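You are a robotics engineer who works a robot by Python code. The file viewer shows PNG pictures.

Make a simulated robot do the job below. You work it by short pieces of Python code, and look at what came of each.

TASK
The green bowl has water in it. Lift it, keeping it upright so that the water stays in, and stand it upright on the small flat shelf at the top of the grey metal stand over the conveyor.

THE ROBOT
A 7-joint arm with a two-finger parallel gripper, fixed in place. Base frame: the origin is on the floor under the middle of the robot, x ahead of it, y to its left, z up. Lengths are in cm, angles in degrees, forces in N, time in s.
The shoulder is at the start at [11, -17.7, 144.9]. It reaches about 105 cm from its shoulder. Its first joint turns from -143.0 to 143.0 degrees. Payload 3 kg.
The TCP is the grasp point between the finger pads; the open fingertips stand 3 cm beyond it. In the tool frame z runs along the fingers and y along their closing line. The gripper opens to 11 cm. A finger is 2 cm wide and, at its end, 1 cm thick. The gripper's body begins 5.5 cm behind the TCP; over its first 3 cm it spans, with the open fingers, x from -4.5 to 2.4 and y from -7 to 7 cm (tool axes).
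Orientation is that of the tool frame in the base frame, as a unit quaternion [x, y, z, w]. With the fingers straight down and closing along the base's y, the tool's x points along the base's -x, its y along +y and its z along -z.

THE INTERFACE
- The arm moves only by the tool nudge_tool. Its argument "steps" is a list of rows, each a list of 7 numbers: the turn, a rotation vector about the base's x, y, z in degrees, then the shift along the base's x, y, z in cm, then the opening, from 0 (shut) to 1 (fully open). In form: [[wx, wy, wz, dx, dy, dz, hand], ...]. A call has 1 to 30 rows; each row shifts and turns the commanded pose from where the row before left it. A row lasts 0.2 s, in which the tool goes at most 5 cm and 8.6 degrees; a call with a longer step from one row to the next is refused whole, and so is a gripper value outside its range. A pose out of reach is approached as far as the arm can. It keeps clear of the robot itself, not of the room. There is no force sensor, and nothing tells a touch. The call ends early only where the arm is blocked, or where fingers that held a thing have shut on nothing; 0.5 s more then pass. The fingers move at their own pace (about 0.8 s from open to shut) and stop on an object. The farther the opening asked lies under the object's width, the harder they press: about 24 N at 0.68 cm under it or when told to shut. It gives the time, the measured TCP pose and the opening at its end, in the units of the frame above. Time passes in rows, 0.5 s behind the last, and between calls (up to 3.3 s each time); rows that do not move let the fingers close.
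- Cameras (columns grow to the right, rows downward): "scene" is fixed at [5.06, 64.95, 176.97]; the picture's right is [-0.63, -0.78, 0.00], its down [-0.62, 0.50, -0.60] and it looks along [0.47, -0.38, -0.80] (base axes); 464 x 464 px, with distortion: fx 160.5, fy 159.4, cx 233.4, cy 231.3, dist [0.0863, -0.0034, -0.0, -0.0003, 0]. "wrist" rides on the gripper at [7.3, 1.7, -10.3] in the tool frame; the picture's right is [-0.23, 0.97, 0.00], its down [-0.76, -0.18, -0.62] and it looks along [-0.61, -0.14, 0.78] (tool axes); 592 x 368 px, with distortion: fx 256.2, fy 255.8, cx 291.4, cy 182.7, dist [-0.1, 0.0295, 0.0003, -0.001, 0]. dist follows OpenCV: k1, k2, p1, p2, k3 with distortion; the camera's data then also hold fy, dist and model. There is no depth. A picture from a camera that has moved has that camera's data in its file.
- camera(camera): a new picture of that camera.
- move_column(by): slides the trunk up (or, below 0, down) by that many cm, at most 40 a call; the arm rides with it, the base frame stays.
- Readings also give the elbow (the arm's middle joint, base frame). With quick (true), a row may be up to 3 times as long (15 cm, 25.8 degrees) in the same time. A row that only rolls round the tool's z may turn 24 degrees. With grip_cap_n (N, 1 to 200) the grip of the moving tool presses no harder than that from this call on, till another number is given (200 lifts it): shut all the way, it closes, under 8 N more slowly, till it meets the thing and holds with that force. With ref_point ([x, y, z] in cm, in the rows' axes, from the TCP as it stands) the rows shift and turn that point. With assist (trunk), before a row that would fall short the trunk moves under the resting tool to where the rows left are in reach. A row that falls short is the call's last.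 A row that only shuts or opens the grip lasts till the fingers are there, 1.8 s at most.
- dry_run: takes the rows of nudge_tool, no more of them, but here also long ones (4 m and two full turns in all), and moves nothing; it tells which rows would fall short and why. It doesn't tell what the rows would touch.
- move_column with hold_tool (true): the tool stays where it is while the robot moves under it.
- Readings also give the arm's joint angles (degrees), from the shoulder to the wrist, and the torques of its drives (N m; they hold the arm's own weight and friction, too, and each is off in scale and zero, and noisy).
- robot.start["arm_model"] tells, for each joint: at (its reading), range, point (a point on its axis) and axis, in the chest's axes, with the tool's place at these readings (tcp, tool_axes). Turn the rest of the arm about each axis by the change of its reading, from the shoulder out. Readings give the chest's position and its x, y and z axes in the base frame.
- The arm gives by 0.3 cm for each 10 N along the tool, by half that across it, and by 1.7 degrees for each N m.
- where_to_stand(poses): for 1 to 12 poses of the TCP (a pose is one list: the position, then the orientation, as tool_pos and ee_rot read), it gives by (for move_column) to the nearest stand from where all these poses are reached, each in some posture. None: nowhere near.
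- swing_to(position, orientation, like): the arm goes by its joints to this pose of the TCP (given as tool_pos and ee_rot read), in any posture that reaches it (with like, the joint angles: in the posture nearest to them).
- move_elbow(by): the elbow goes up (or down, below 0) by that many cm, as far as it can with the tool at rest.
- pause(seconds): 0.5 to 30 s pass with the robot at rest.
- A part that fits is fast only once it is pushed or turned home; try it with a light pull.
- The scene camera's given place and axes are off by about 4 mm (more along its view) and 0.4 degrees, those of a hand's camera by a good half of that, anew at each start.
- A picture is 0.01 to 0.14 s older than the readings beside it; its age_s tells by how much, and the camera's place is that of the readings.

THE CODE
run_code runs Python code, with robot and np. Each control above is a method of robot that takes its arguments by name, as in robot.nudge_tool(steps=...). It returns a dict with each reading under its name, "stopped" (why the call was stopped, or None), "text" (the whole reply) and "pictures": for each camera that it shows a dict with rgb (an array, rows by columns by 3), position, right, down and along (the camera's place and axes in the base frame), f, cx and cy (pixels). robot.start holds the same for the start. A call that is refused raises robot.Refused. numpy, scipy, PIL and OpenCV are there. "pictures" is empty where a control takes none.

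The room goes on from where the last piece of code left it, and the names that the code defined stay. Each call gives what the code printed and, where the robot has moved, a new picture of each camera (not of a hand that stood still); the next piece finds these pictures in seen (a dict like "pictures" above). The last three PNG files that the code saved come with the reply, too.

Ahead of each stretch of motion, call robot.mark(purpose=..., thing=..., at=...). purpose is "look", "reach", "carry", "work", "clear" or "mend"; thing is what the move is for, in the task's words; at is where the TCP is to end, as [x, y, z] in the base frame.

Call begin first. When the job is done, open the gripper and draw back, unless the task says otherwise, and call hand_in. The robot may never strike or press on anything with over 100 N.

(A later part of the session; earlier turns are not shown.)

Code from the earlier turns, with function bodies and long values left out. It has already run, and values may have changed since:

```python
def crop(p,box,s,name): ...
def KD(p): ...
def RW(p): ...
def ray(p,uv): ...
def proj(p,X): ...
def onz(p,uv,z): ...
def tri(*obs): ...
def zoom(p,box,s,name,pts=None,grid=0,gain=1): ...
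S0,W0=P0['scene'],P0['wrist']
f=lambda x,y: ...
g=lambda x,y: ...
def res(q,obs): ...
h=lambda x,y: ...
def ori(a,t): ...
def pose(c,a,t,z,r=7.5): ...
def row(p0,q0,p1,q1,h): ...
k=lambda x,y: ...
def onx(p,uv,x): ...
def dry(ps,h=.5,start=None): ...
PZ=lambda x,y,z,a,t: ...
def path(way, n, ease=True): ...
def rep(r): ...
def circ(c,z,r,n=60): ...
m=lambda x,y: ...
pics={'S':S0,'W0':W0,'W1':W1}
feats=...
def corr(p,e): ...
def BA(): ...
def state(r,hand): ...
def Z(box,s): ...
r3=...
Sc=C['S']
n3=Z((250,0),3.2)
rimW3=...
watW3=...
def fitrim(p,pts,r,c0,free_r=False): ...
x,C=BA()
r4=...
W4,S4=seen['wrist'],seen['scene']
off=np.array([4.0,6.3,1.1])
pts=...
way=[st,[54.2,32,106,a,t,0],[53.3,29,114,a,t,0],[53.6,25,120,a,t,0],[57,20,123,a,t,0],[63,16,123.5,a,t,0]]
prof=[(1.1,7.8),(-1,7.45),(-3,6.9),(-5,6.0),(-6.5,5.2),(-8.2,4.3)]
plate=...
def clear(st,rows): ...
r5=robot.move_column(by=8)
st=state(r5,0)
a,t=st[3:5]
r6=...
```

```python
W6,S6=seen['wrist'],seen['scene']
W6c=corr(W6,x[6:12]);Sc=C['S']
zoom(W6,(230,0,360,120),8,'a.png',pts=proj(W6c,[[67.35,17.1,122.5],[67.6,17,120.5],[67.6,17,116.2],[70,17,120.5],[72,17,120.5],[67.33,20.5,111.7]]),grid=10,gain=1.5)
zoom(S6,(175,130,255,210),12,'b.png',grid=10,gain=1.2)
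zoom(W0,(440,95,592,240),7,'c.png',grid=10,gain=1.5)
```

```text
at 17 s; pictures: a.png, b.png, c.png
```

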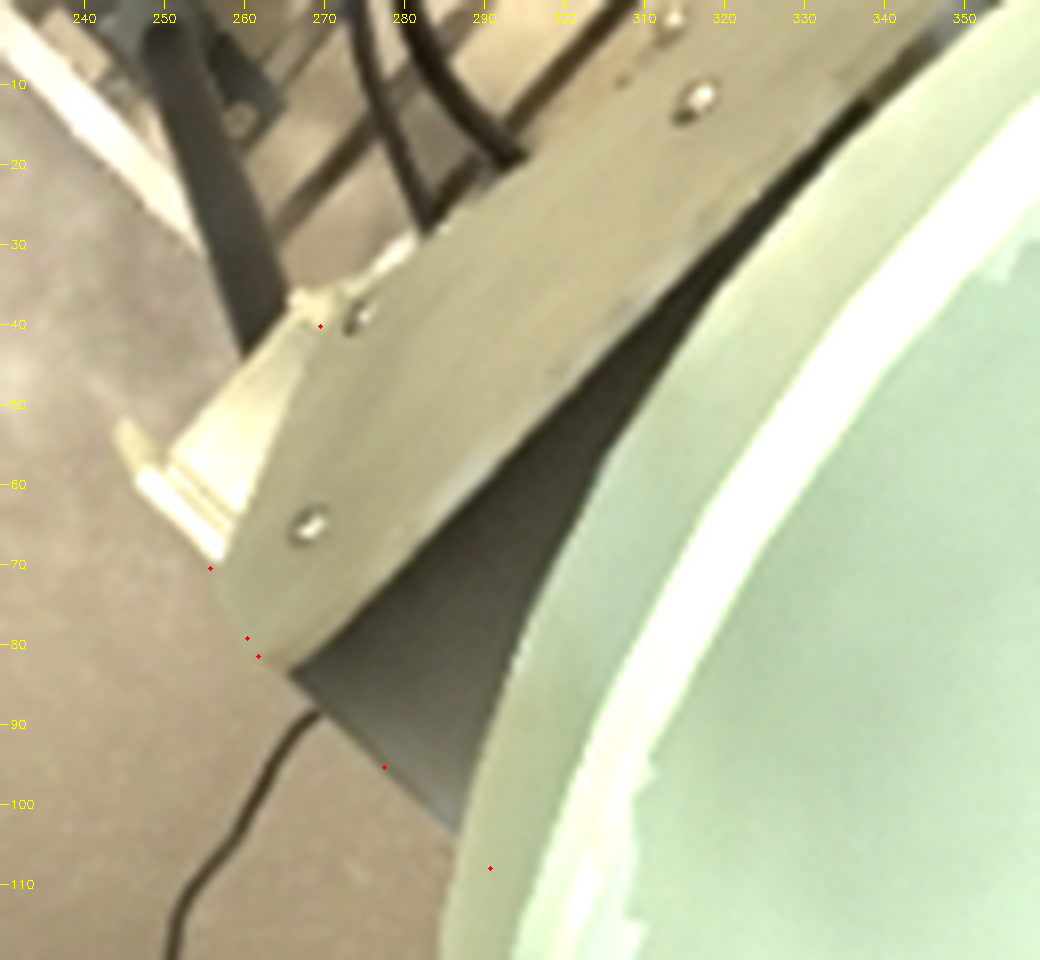

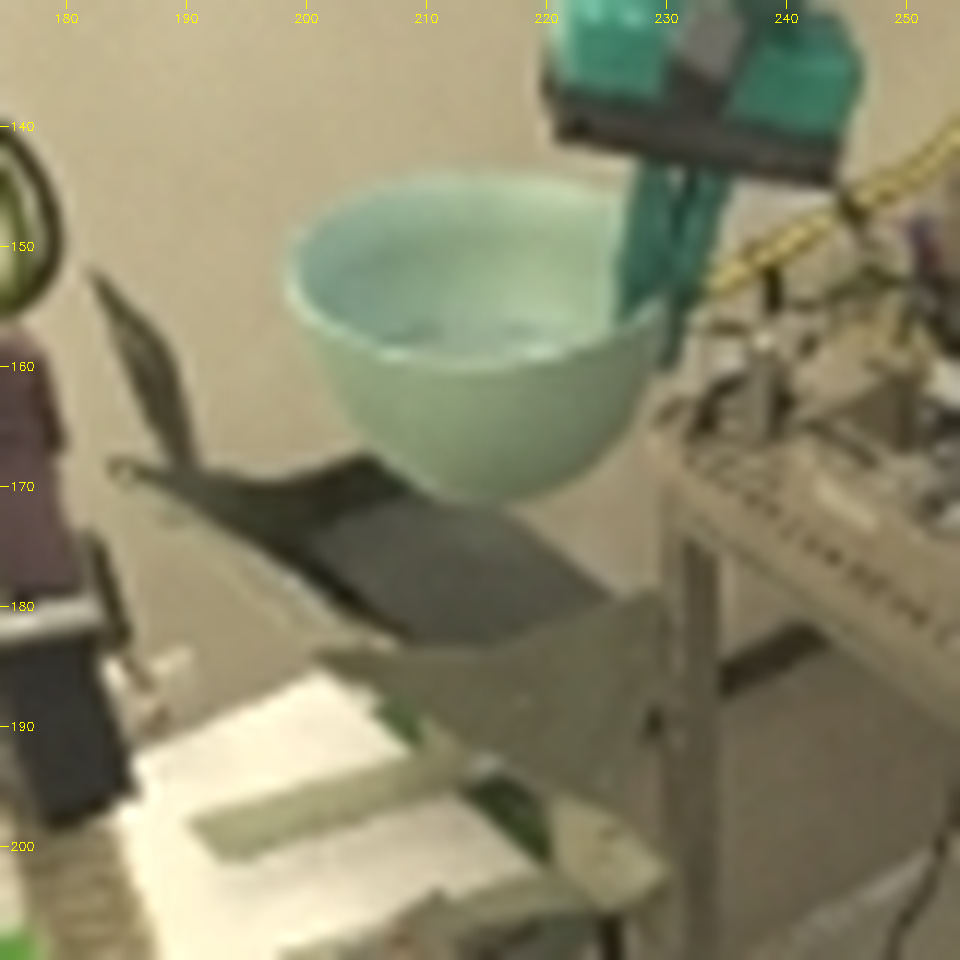

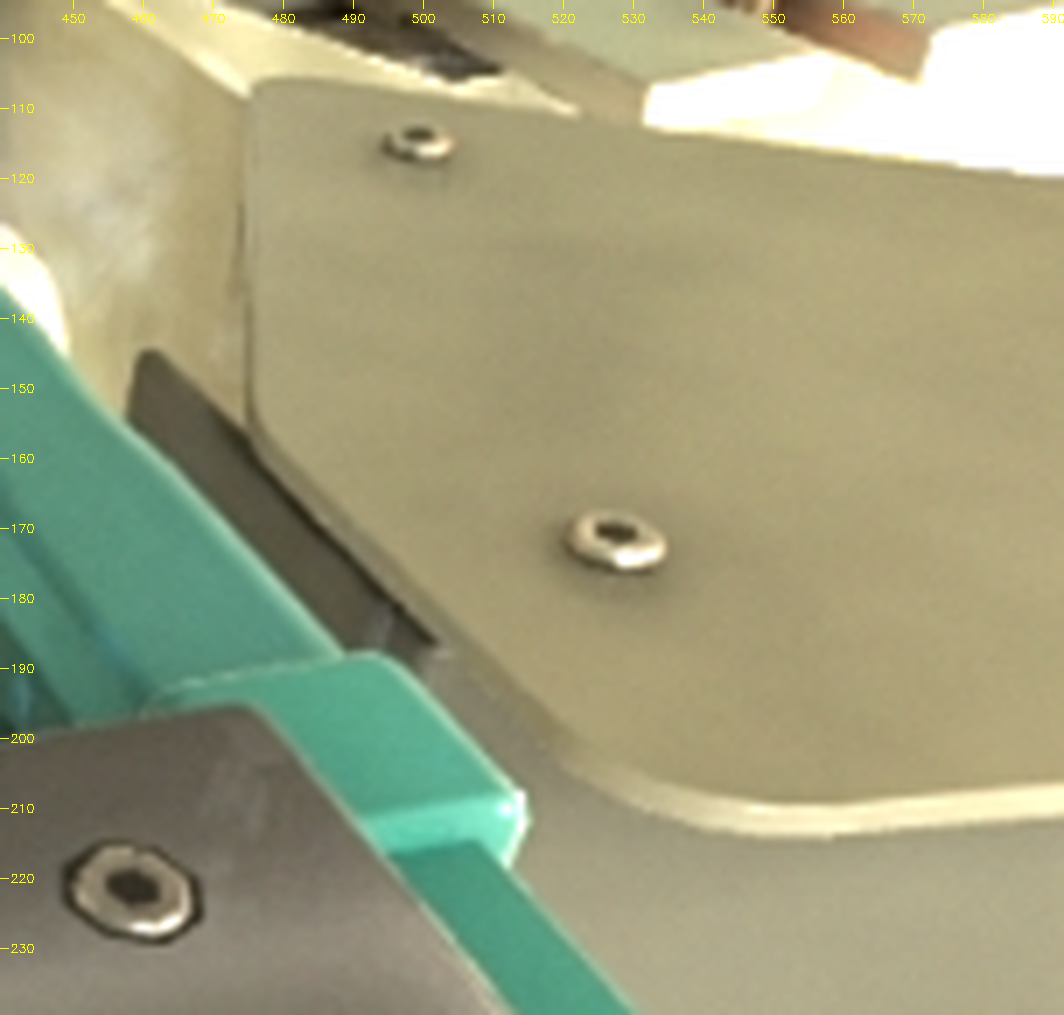

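```python
n6=Z((230,0),8);n0=Z((440,95),7);s6=Z((175,130),12)
pics['W6']=W6
feats['ps1']={'W0':n0(617,533),'W6':n6(309,525)}
feats['ps2']={'W0':n0(419,137),'W6':n6(356,316)}
feats['foot']['W6']=(191.5,102.5)
feats['backcorner']={'W0':g(98,305),'W6':n6(122,420)}
x,C=BA();Sc=C['S']
def ony(p,uv,y):
    o,d=ray(p,uv); return o+d*(y-o[1])/d[1]
for z in (119.5,120,120.5):
    print(z,'-y edge W6',onz(C['W6'],n6(295,680),z).round(2),onz(C['W6'],n6(455,835),z).round(2),'W0',onz(C['W0'],n0(383,615),z).round(2),onz(C['W0'],n0(372,645),z).round(2),'S',onz(Sc,h(515,297),z).round(2),onz(Sc,h(680,420),z).round(2))
    print('   +y edge W0',onz(C['W0'],(556,298),z).round(1),onz(C['W0'],(591,260),z).round(1),'S',onz(Sc,h(365,360),z).round(1),onz(Sc,h(480,455),z).round(1),onz(Sc,h(340,380),z).round(1),onz(Sc,h(460,462),z).round(1))
X0=67.4
print('near plate',[onx(Sc,h(*a),X0).round(1).tolist() for a in [(720,412),(550,462),(470,470),(375,470),(665,620)]])
for X in (84.3,84.7,85.1):print('far plate',[onx(Sc,h(*a),X).round(1).tolist() for a in [(500,252),(330,300),(255,290),(170,280),(150,88),(515,297),(365,360)]])
print('near plate top',[onz(C['W6'],n6(*a),122.8).round(2).tolist() for a in [(292,672),(500,470)]],onx(C['W0'],n0(800,838),67.6))
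rimS6=[s6(*a) for a in [(285,270),(305,225),(370,188),(450,172),(540,178),(620,200),(640,320),(570,352),(470,366),(380,355),(310,318)]]
print(fitrim(Sc,rimS6,7.75,[72,22,137]), np.array(r6['tool_pos'])+off)
rimW6=[n3(*a) for a in [(405,3),(327,80),(257,155),(202,235),(164,310),(140,400),(126,490),(126,560),(756,652),(837,575),(917,485),(986,375),(1040,255),(1069,150),(1076,70),(1070,5)]]
print(fitrim(C['W6'],rimW6,7.7,[72,22,137]), C['W6']['position']-W6['position'])
p=np.array(r6['tool_pos'])
pts=np.vstack([proj(Sc,circ(p+off,p[2]+dz,r,40)) for dz,r in [(1.1,7.75),(-8.1,3.5)]]+[proj(Sc,[[X,y,120.2] for X in np.linspace(67.7,84.5,12) for y in (17,27)])])
zoom(S6,(175,130,255,210),12,'b.png',pts=pts,grid=10,gain=1.2)
```

```text
cost 48.893614105585996 295 errs [ 0.13 -0.16  1.67 -0.39 -0.14 -0.17 -0.09 -0.09 -0.15  0.03  0.05  0.02]
bowl [62.04 39.98 97.3   7.7  92.04  5.96]
b1 [65.17 25.42 93.12] [[-0.2, -0.3], [0.5, 0.0], [-0.1, -0.0], [-0.1, 0.1]]
b2 [65.1  30.29 93.3 ] [[-0.3, -0.8], [0.2, 0.7], [-0.3, -0.0], [0.1, -0.1]]
b3 [54.28 25.56 93.  ] [[0.5, 0.1], [0.2, 0.0], [-0.2, -0.1]]
b4 [54.1  30.37 92.83] [[0.0, -0.0], [0.1, -0.0]]
screw [ 70.31  33.72 100.9 ] [[0.0, 0.1], [-0.1, -0.0]]
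postscrew [61.46 23.27 89.47] [[-0.0, -0.0], [0.0, 0.0]]
tablecorner [51.54 20.89 87.7 ] [[-0.2, -0.4], [0.6, 0.3], [0.3, -0.2], [0.0, 0.5]]
foot [ 76.34 -27.84   0.91] [[-0.0, 0.1], [-0.1, -0.2], [-0.2, -0.1], [-0.2, 0.1]]
brk1 [70.71 28.68 99.19] [[-0.1, -0.2], [-0.3, -0.3]]
brk2 [ 70.71  28.7  108.06] [[0.1, 0.2], [0.2, 0.3]]
platecorner [ 67.32  20.43 111.72] [[0.1, 0.2], [0.5, 0.5]]
lego1 [ 76.11  52.29 105.06] [[0.1, 0.1], [0.1, 0.4]]
t0 [53.73 21.   87.89] [[-0.4, 0.0], [0.1, -0.5], [0.2, 0.3]]
t1 [54.39 21.22 88.28] [[-0.4, -0.3], [0.3, 0.2]]
t2 [56.18 21.27 88.5 ] [[-0.2, -0.2], [0.2, 0.1]]
t3 [56.93 21.23 88.36] [[-0.5, -0.3], [0.3, 0.2]]
t4 [58.71 21.31 88.54] [[-0.6, -0.3], [0.4, 0.2]]
t5 [59.42 21.28 88.46] [[0.1, 0.1], [-0.1, -0.0]]
t6 [61.25 21.3  88.52] [[0.0, 0.0], [-0.0, -0.0]]
knob [57.78 27.96 93.59] [[0.4, 0.1], [-0.2, -0.1]]
led1 [64.25 28.88 93.29] [[-0.0, 0.0], [0.2, 0.1], [-0.1, -0.2]]
led2 [64.24 27.08 93.25] [[0.0, -0.1], [-0.2, -0.0], [0.1, 0.2]]
ps1 [ 67.2   18.48 120.28] [[-0.1, 0.1], [-0.1, -0.3]]
ps2 [ 67.13  20.88 113.94] [[-0.1, 0.1], [-0.1, -0.2]]
backcorner [67.78 16.62 98.79] [[0.1, -0.4], [0.1, 0.6]]
119.5 -y edge W6 [ 68.58  16.92 119.5 ] [ 71.63  16.89 119.5 ] W0 [ 68.43  17.41 119.5 ] [ 68.78  17.4  119.5 ] S [ 85.02  16.52 119.5 ] [ 71.48  16.26 119.5 ]
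   +y edge W0 [ 86.6  28.5 119.5] [ 79.6  28.3 119.5] S [ 85.1  25.5 119.5] [ 75.2  25.4 119.5] [ 84.4  27.3 119.5] [ 75.3  26.4 119.5]
120 -y edge W6 [ 68.45  16.96 120.  ] [ 71.44  16.93 120.  ] W0 [ 67.93  16.98 120.  ] [ 68.26  16.97 120.  ] S [ 84.31  16.94 120.  ] [ 70.9   16.69 120.  ]
   +y edge W0 [ 85.3  27.6 120. ] [ 78.6  27.4 120. ] S [ 84.4  25.8 120. ] [ 74.6  25.7 120. ] [ 83.7  27.7 120. ] [ 74.7  26.7 120. ]
120.5 -y edge W6 [ 68.31  17.01 120.5 ] [ 71.25  16.98 120.5 ] W0 [ 67.42  16.55 120.5 ] [ 67.73  16.54 120.5 ] S [ 83.61  17.36 120.5 ] [ 70.31  17.11 120.5 ]
   +y edge W0 [ 84.   26.6 120.5] [ 77.7  26.5 120.5] S [ 83.6  26.2 120.5] [ 74.   26.  120.5] [ 83.   28.  120.5] [ 74.1  27.1 120.5]
near plate [[67.4, 16.9, 122.4], [67.4, 26.3, 124.0], [67.4, 30.3, 125.3], [67.4, 34.6, 127.3], [67.4, 20.7, 112.2]]
far plate [[84.3, 17.5, 122.6], [84.3, 27.0, 123.7], [84.3, 30.6, 125.5], [84.3, 34.4, 127.3], [84.3, 33.0, 135.2], [84.3, 16.9, 120.0], [84.3, 25.9, 120.0]]
far plate [[84.7, 17.3, 122.3], [84.7, 26.9, 123.4], [84.7, 30.4, 125.2], [84.7, 34.2, 127.1], [84.7, 32.8, 135.0], [84.7, 16.7, 119.7], [84.7, 25.7, 119.8]]
far plate [[85.1, 17.0, 122.1], [85.1, 26.7, 123.1], [85.1, 30.3, 125.0], [85.1, 34.1, 126.9], [85.1, 32.7, 134.8], [85.1, 16.5, 119.4], [85.1, 25.5, 119.5]]
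near plate top [[67.61, 17.24, 122.8], [67.79, 20.42, 122.8]] [ 67.6         17.863007   123.12008149]
(array([ 73.17,  21.36, 136.3 ]), array([-0.004, -0.015,  1.   ]), np.float64(0.072)) [ 72.32  22.34 137.26]
(array([ 72.16,  22.14, 137.23]), array([ 0.011, -0.031,  0.999]), np.float64(0.035)) [-0.20107147  0.04681498  0.04406983]
at 17 s; pictures: b.png
```

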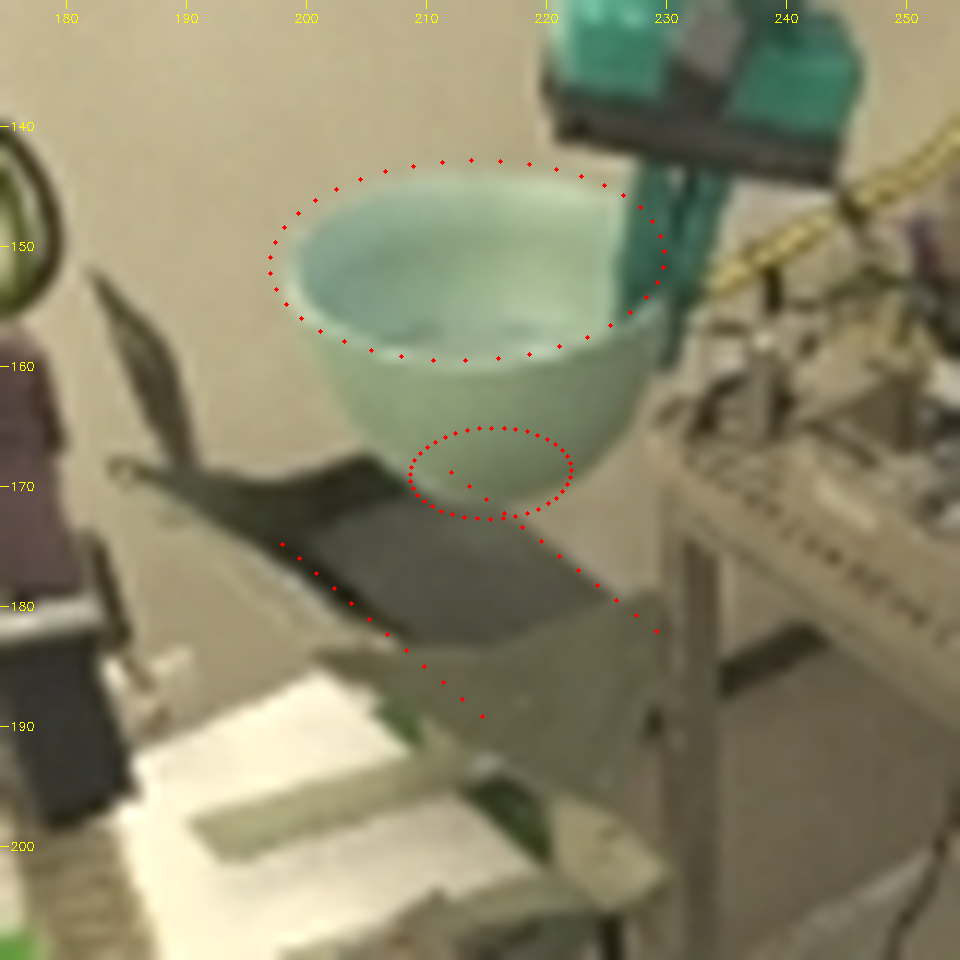

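```python
print('screw2',onx(C['W6'],n6(697,100),67.2))
print('at rest',fitrim(C['W3'],rimW3,7.7,[62,40,97]),r3['tool_pos'])
st=state(r6,0);a,t=st[3:5]
rows=path([st,[71.2,15.75,134.6,a,t,0],[72.1,15.65,131.5,a,t,0],[72.1,15.65,129.1,a,t,0]],10)
d=robot.dry_run(steps=rows)['text'];print(d,clear(st,rows))
if 'every row' in d:
    robot.mark(purpose='carry',thing='green bowl',at=[72.1,15.65,128.2])
    r7=robot.nudge_tool(steps=rows);rep(r7)
```

```text
screw2 [ 67.2         24.98019439 120.33744338]
at rest (array([62.14, 39.88, 97.26]), array([ 0.01, -0.02,  1.  ]), np.float64(0.041)) [58.3, 33.47, 96.15]
every row is in reach [4.3 4.4 4.5 4.6 4.5 4.  3.4 2.9 2.7 2.6]
t: 19.2
tool_pos: [71.6, 15.81, 128.98]
ee_rot: [0.26, 0.959, 0.11, 0.029]
grip_width: 0.53
joint angles: [7.6, 34.1, -21.9, 5.2, 14.4, -35.7, 72.6]
joint torques: [0.51, 22.65, 3.12, 9.9, 0.2, 1.76, -0.1]
elbow: [52.61, -3.05, 147.28]
joints allow a turn about the tool's z of: [100.0, -240.0]
trunk travel left (down, up): [-83.6, 5.4]
chest position: [0.45, -0.04, 144.77]
chest axes: [[1.0, 0.0001, -0.0027], [-0.0001, 1.0, 0.0005], [0.0027, -0.0005, 1.0]]
az 59.65 tilt 13.06 xlean 0.09
at 19 s; pictures: scene, wrist
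```

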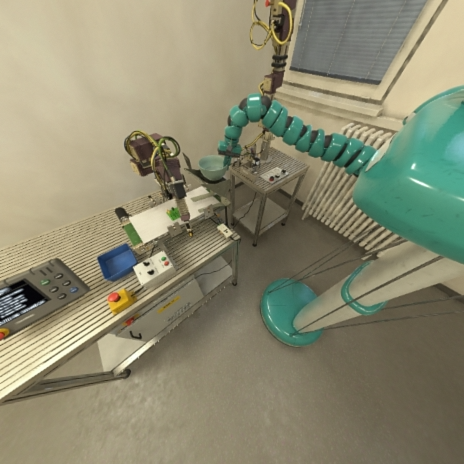

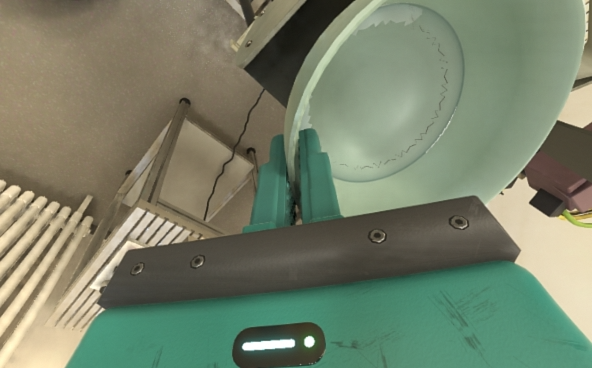

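```python
W7,S7=seen['wrist'],seen['scene']
W7c=corr(W7,x[6:12])
zoom(W7,(215,0,345,120),8,'a.png',pts=proj(W7c,[[67.2,18.48,120.28]]+[[X,16.97,120] for X in (68,69,70,71,72,73)]),grid=10,gain=1.5)
p=np.array(r7['tool_pos'])
pts=np.vstack([proj(Sc,circ(p+off,p[2]+dz,r,40)) for dz,r in [(1.1,7.75),(-8.1,3)]]+[proj(Sc,[[X,y,120.1] for X in np.linspace(67.7,84.5,12) for y in (17,26)])])
zoom(S7,(175,130,255,210),12,'b.png',pts=pts,grid=10,gain=1.2)
zoom(W7,(250,0,592,230),3.2,'c.png',pts=rimW3+watW3,grid=20)
```

```text
at 19 s; pictures: a.png, b.png, c.png
```

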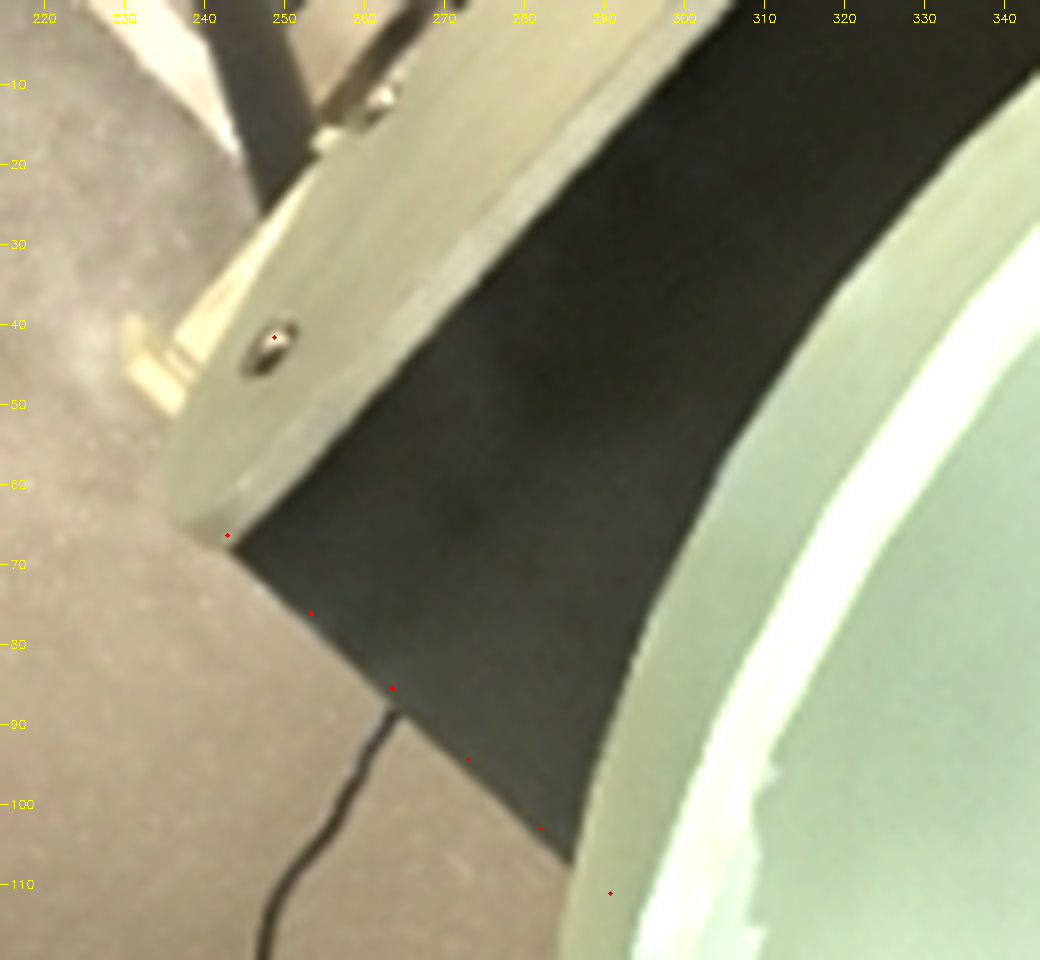

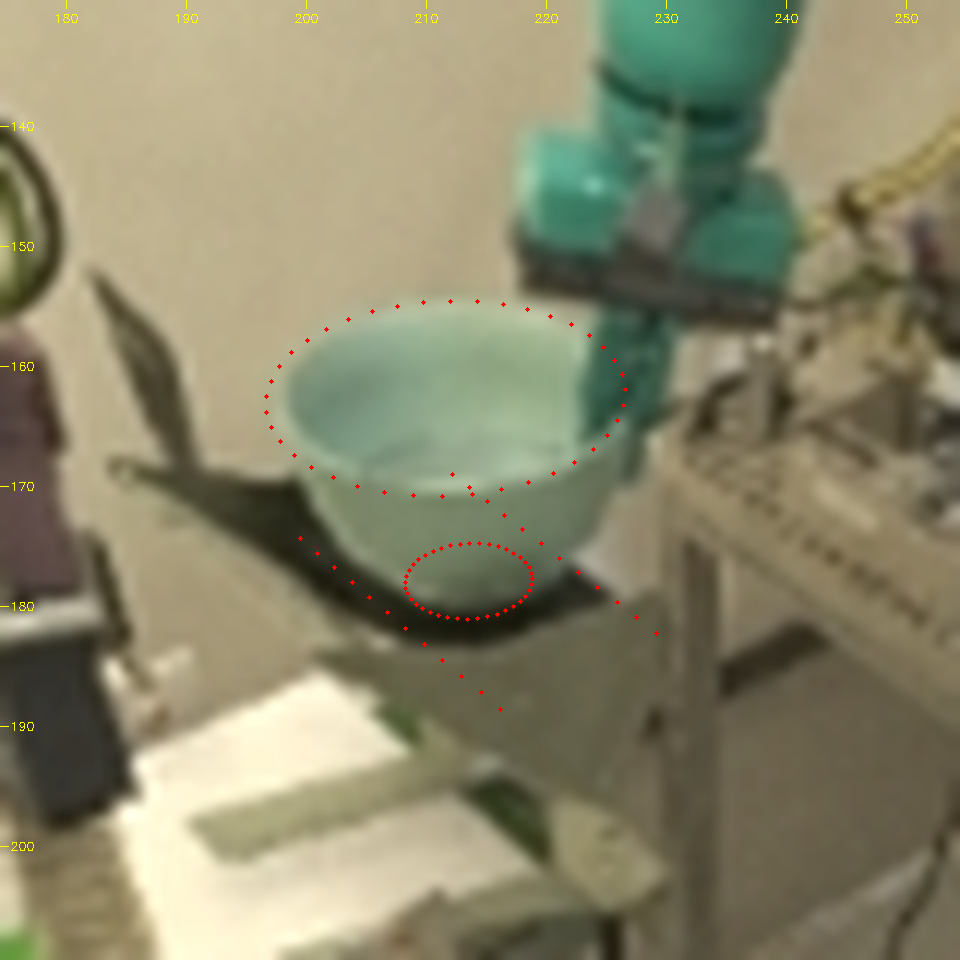

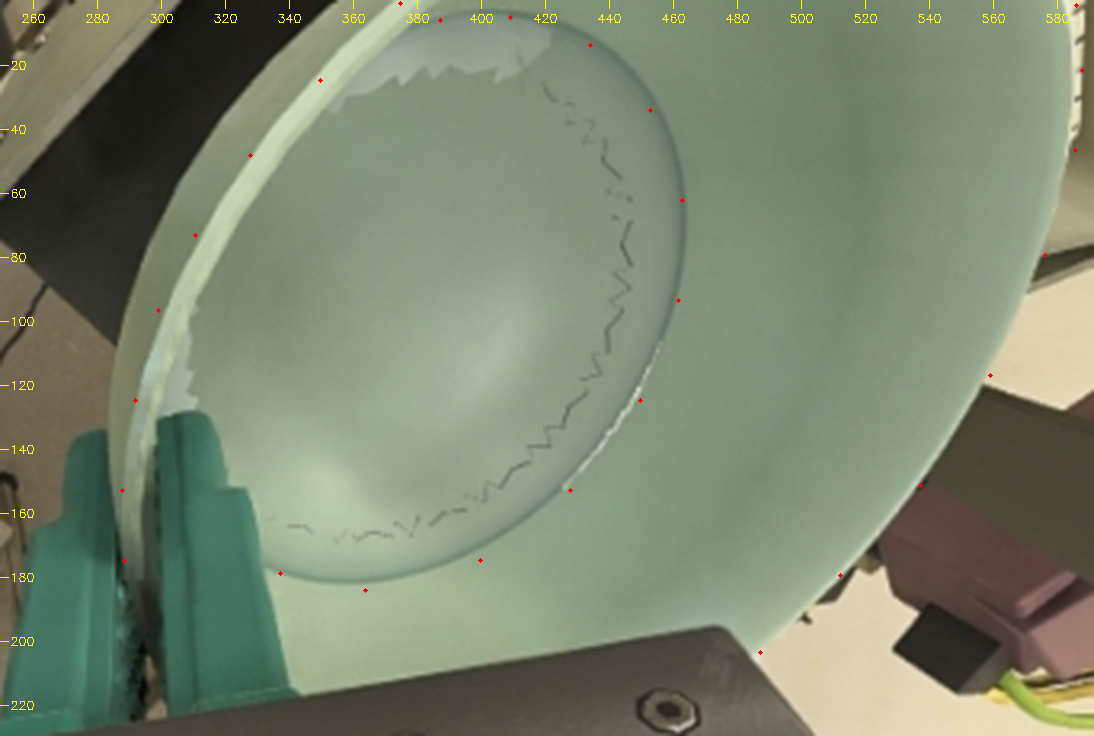

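```python
robot.mark(purpose='carry',thing='green bowl',at=[71.85,15.65,128.0])
r8=robot.nudge_tool(steps=[[0,0,0,.15,-.1,-.25,0],[0,0,0,.1,-.06,-.3,0],[0,0,0,0,0,-.25,0],[0,0,0,0,0,-.2,0]]);rep(r8)
W8=robot.camera(camera='wrist')['pictures']['wrist']
zoom(W8,(250,0,592,230),3.2,'c.png',pts=rimW3+watW3,grid=20)
```

```text
t: 20.4
tool_pos: [72.02, 15.45, 128.03]
ee_rot: [0.26, 0.959, 0.112, 0.029]
grip_width: 0.53
joint angles: [7.7, 34.0, -21.8, 4.9, 13.9, -35.2, 71.8]
joint torques: [0.78, 22.7, 3.31, 8.18, 0.21, 1.63, -0.07]
elbow: [52.92, -2.62, 146.61]
joints allow a turn about the tool's z of: [100.0, -240.0]
trunk travel left (down, up): [-83.6, 5.4]
chest position: [0.44, -0.04, 144.78]
chest axes: [[1.0, 0.0, -0.0026], [0.0, 1.0, 0.0005], [0.0026, -0.0005, 1.0]]
az 59.64 tilt 13.28 xlean 0.15
at 20 s; pictures: scene, wrist, c.png
```

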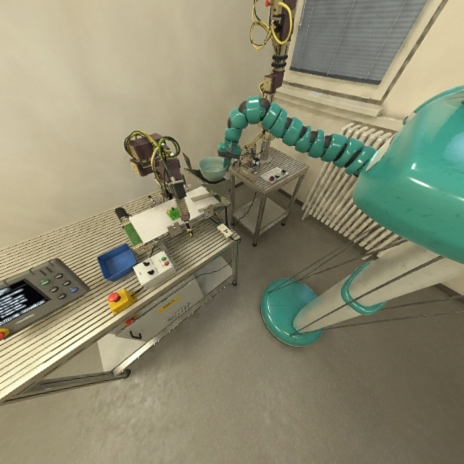

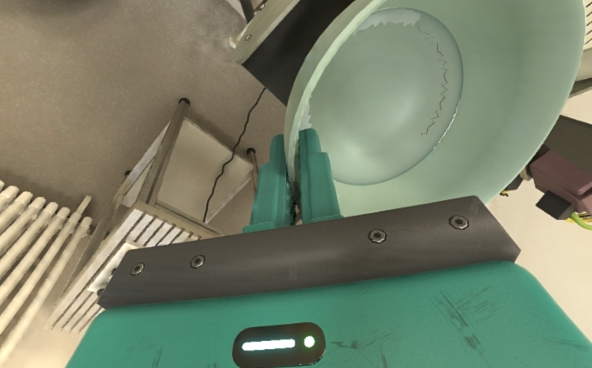

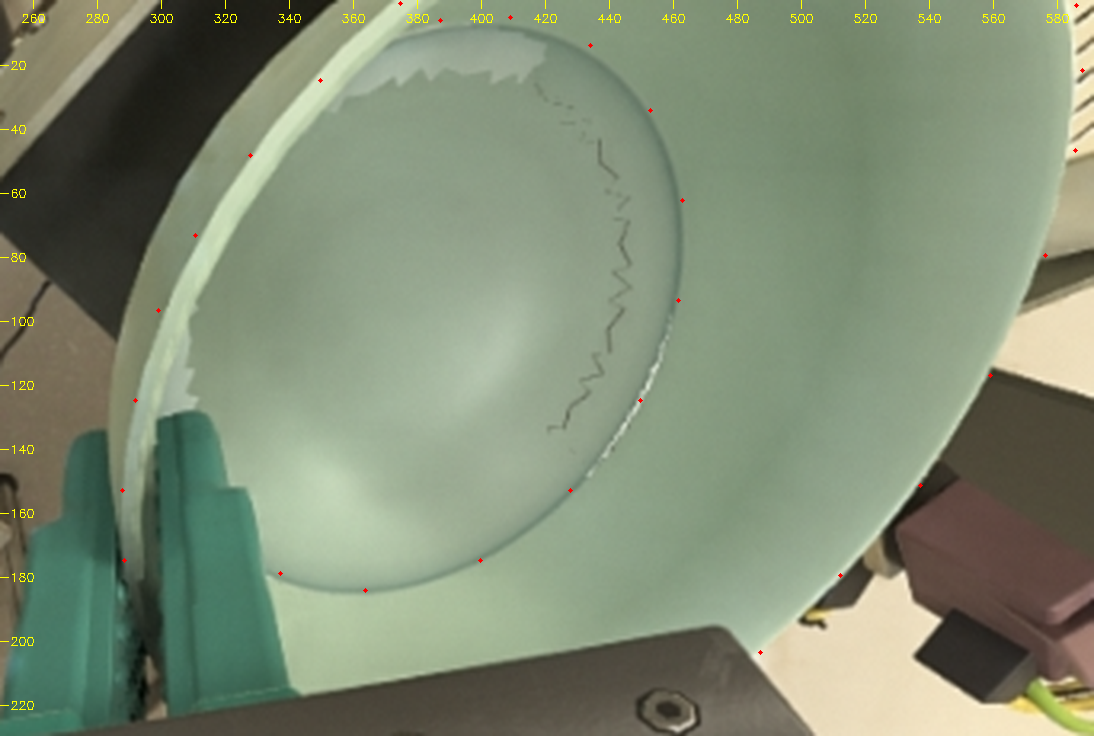

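```python
robot.mark(purpose='carry',thing='green bowl',at=[71.9,15.55,127.6])
r9=robot.nudge_tool(steps=[[0,0,0,0,0,-.2,0],[0,0,0,0,0,-.2,0]]);rep(r9)
W9=robot.camera(camera='wrist')['pictures']['wrist']
zoom(W9,(250,0,592,230),3.2,'c.png',pts=rimW3+watW3,grid=20)
```

```text
t: 21.0
tool_pos: [71.87, 15.56, 127.99]
ee_rot: [0.261, 0.958, 0.115, 0.033]
grip_width: 0.53
joint angles: [8.5, 33.7, -22.4, 5.2, 13.5, -35.2, 72.1]
joint torques: [-0.57, 11.21, 1.04, -1.65, 0.44, -0.39, -0.06]
elbow: [52.64, -3.37, 146.22]
joints allow a turn about the tool's z of: [100.0, -240.0]
trunk travel left (down, up): [-83.6, 5.4]
chest position: [0.33, -0.04, 144.74]
chest axes: [[1.0, -0.0001, -0.0019], [0.0001, 1.0, 0.0008], [0.0019, -0.0008, 1.0]]
az 59.54 tilt 13.74 xlean -0.18
at 21 s; pictures: scene, wrist, c.png
```

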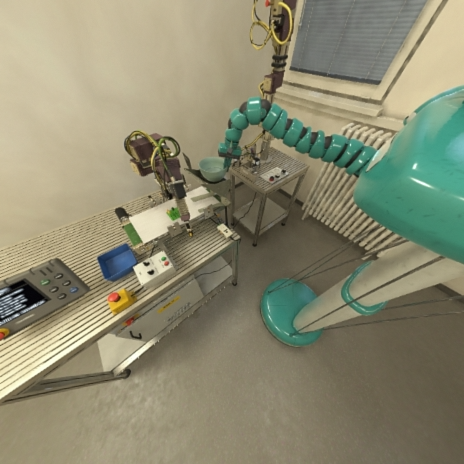

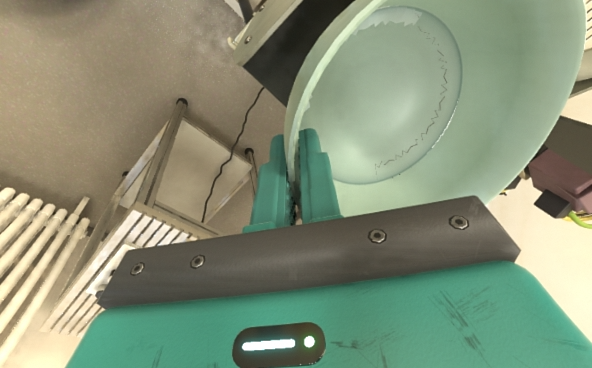

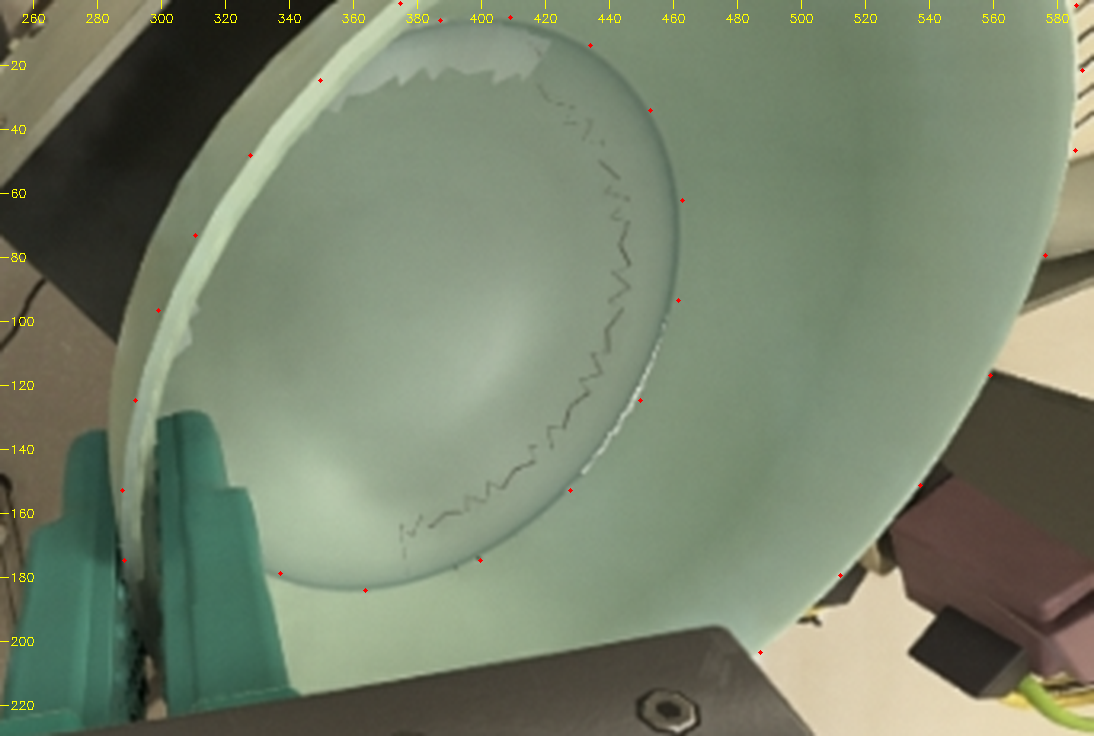

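```python
robot.mark(purpose='clear',thing='green bowl',at=[69.5,9,137])
r10=robot.nudge_tool(steps=[[0,0,0,0,0,0,.28]]);rep(r10)
W10=robot.camera(camera='wrist')['pictures']['wrist']
zoom(W10,(250,0,592,230),3.2,'c.png',pts=rimW3+watW3,grid=20)
```

```text
t: 22.0
tool_pos: [71.85, 15.63, 127.69]
ee_rot: [0.261, 0.959, 0.111, 0.03]
grip_width: 3.1
joint angles: [8.2, 33.8, -22.2, 5.0, 13.5, -35.1, 72.1]
joint torques: [-0.02, 16.74, 2.27, 4.4, 0.19, -0.03, -0.21]
elbow: [52.88, -2.97, 146.33]
joints allow a turn about the tool's z of: [100.0, -240.0]
trunk travel left (down, up): [-83.6, 5.4]
chest position: [0.38, -0.01, 144.73]
chest axes: [[1.0, 0.0001, -0.0022], [-0.0001, 1.0, 0.0006], [0.0022, -0.0006, 1.0]]
az 59.55 tilt 13.2 xlean 0.02
at 22 s; pictures: scene, wrist, c.png
```

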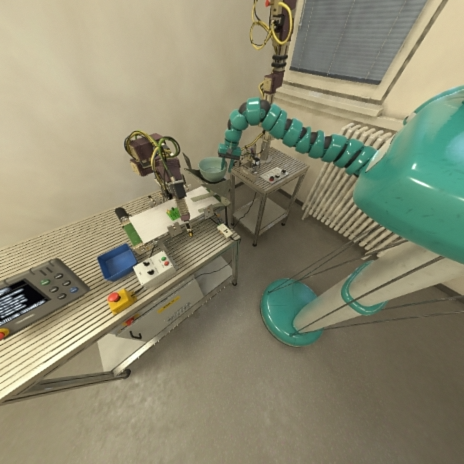

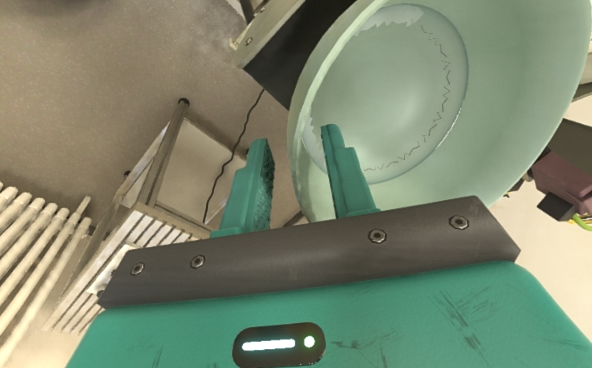

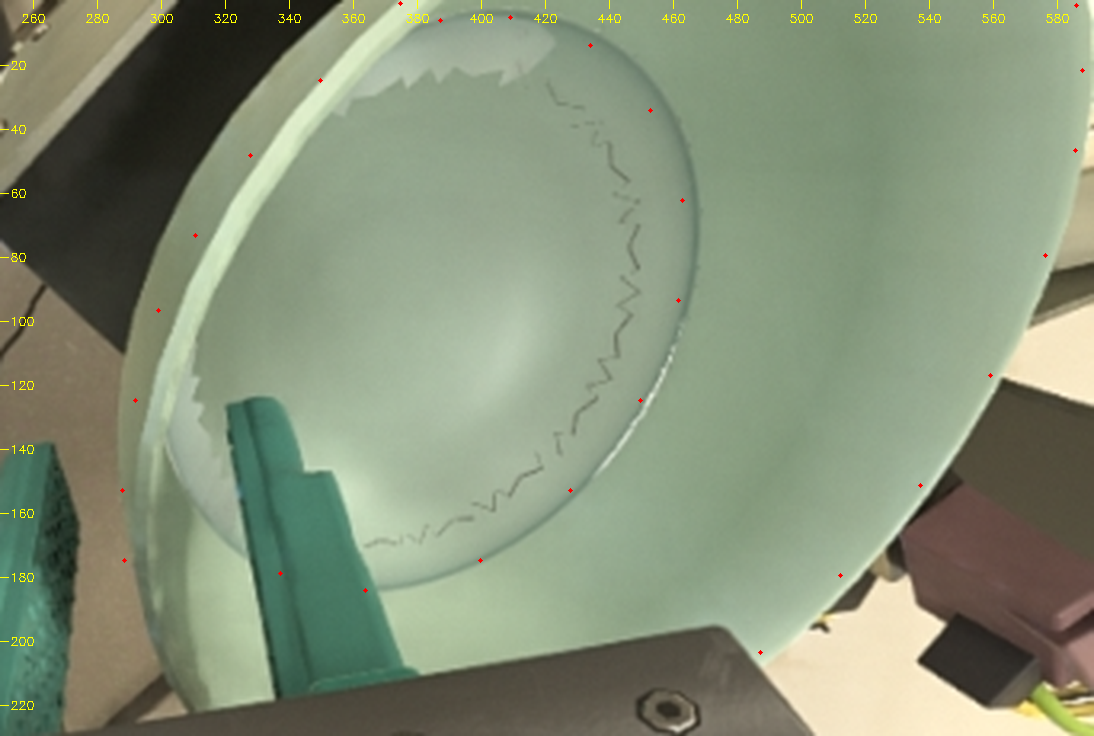

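```python
st=state(r10,.28);a,t=st[3:5];zt=ori(a,t).as_matrix()[:,2];p=np.array(st[:3])
for end in ([67.5,6.5,138,a,t+5,1],[70,6,137,a,t+4,1],[71,6,135.5,a,t,1]):
    rows=path([st,list(p-3*zt)+[a,t,.28],list(p-6.2*zt)+[a,t,.28],end],10)
    d=robot.dry_run(steps=rows)['text'];print(end,d)
    if 'every row' in d:
        robot.mark(purpose='clear',thing='green bowl',at=end[:3])
        r11=robot.nudge_tool(steps=rows);rep(r11);break
S11=robot.camera(camera='scene')['pictures']['scene']
zoom(S11,(110,120,270,300),6,'a.png')
```

```text
[67.5, 6.5, 138, np.float64(59.54770166487014), np.float64(18.198443640104912), 1] every row is in reach
t: 24.5
tool_pos: [67.58, 6.51, 138.03]
ee_rot: [0.261, 0.952, 0.153, 0.044]
grip_width: 10.97
joint angles: [33.5, 35.8, -31.1, 10.3, 27.9, -39.8, 78.4]
joint torques: [0.02, 10.91, 3.98, 3.94, 0.18, 0.16, -0.2]
elbow: [50.27, -13.29, 150.01]
joints allow a turn about the tool's z of: [90.0, -250.0]
trunk travel left (down, up): [-83.6, 5.4]
chest position: [0.26, -0.14, 144.03]
chest axes: [[1.0, 0.0, -0.0021], [0.0, 1.0, 0.0012], [0.0021, -0.0012, 1.0]]
az 59.38 tilt 18.32 xlean -0.22
at 24 s; pictures: scene, wrist, a.png
```

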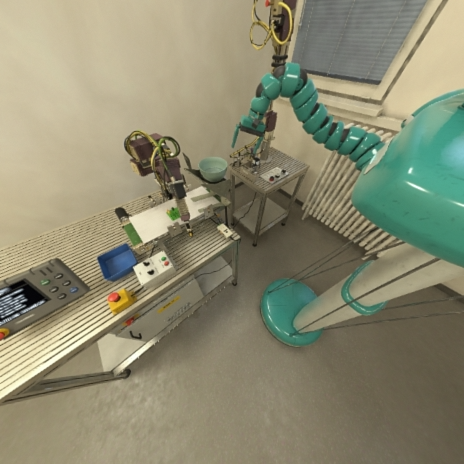

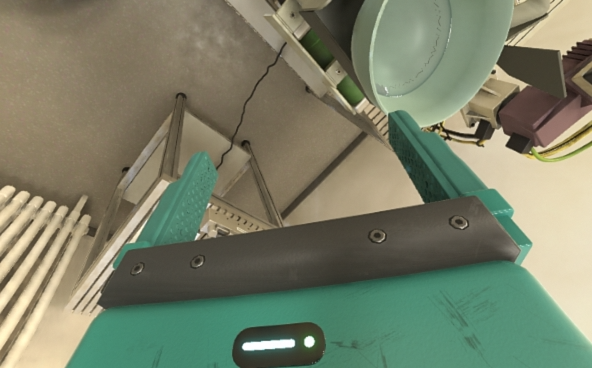

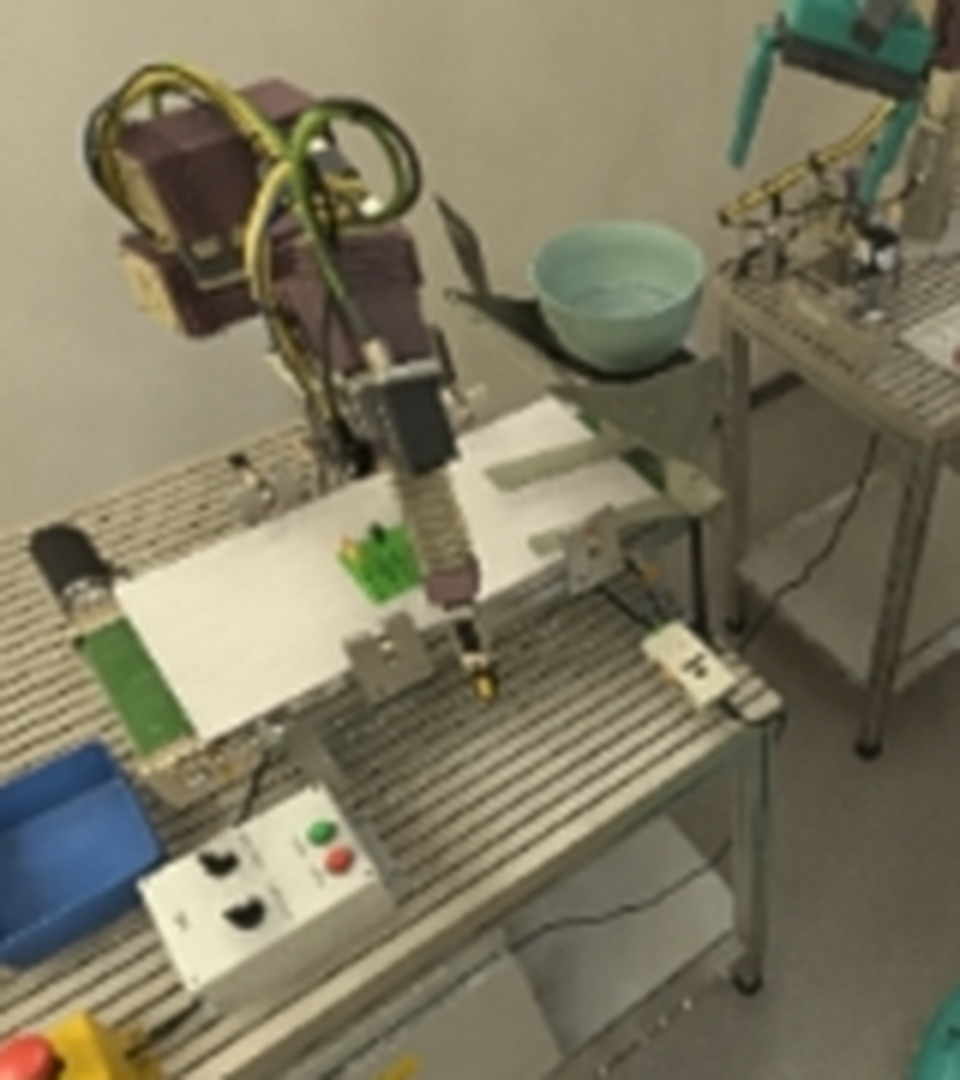

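Request:
hand_in()

```text
Handed in.
```

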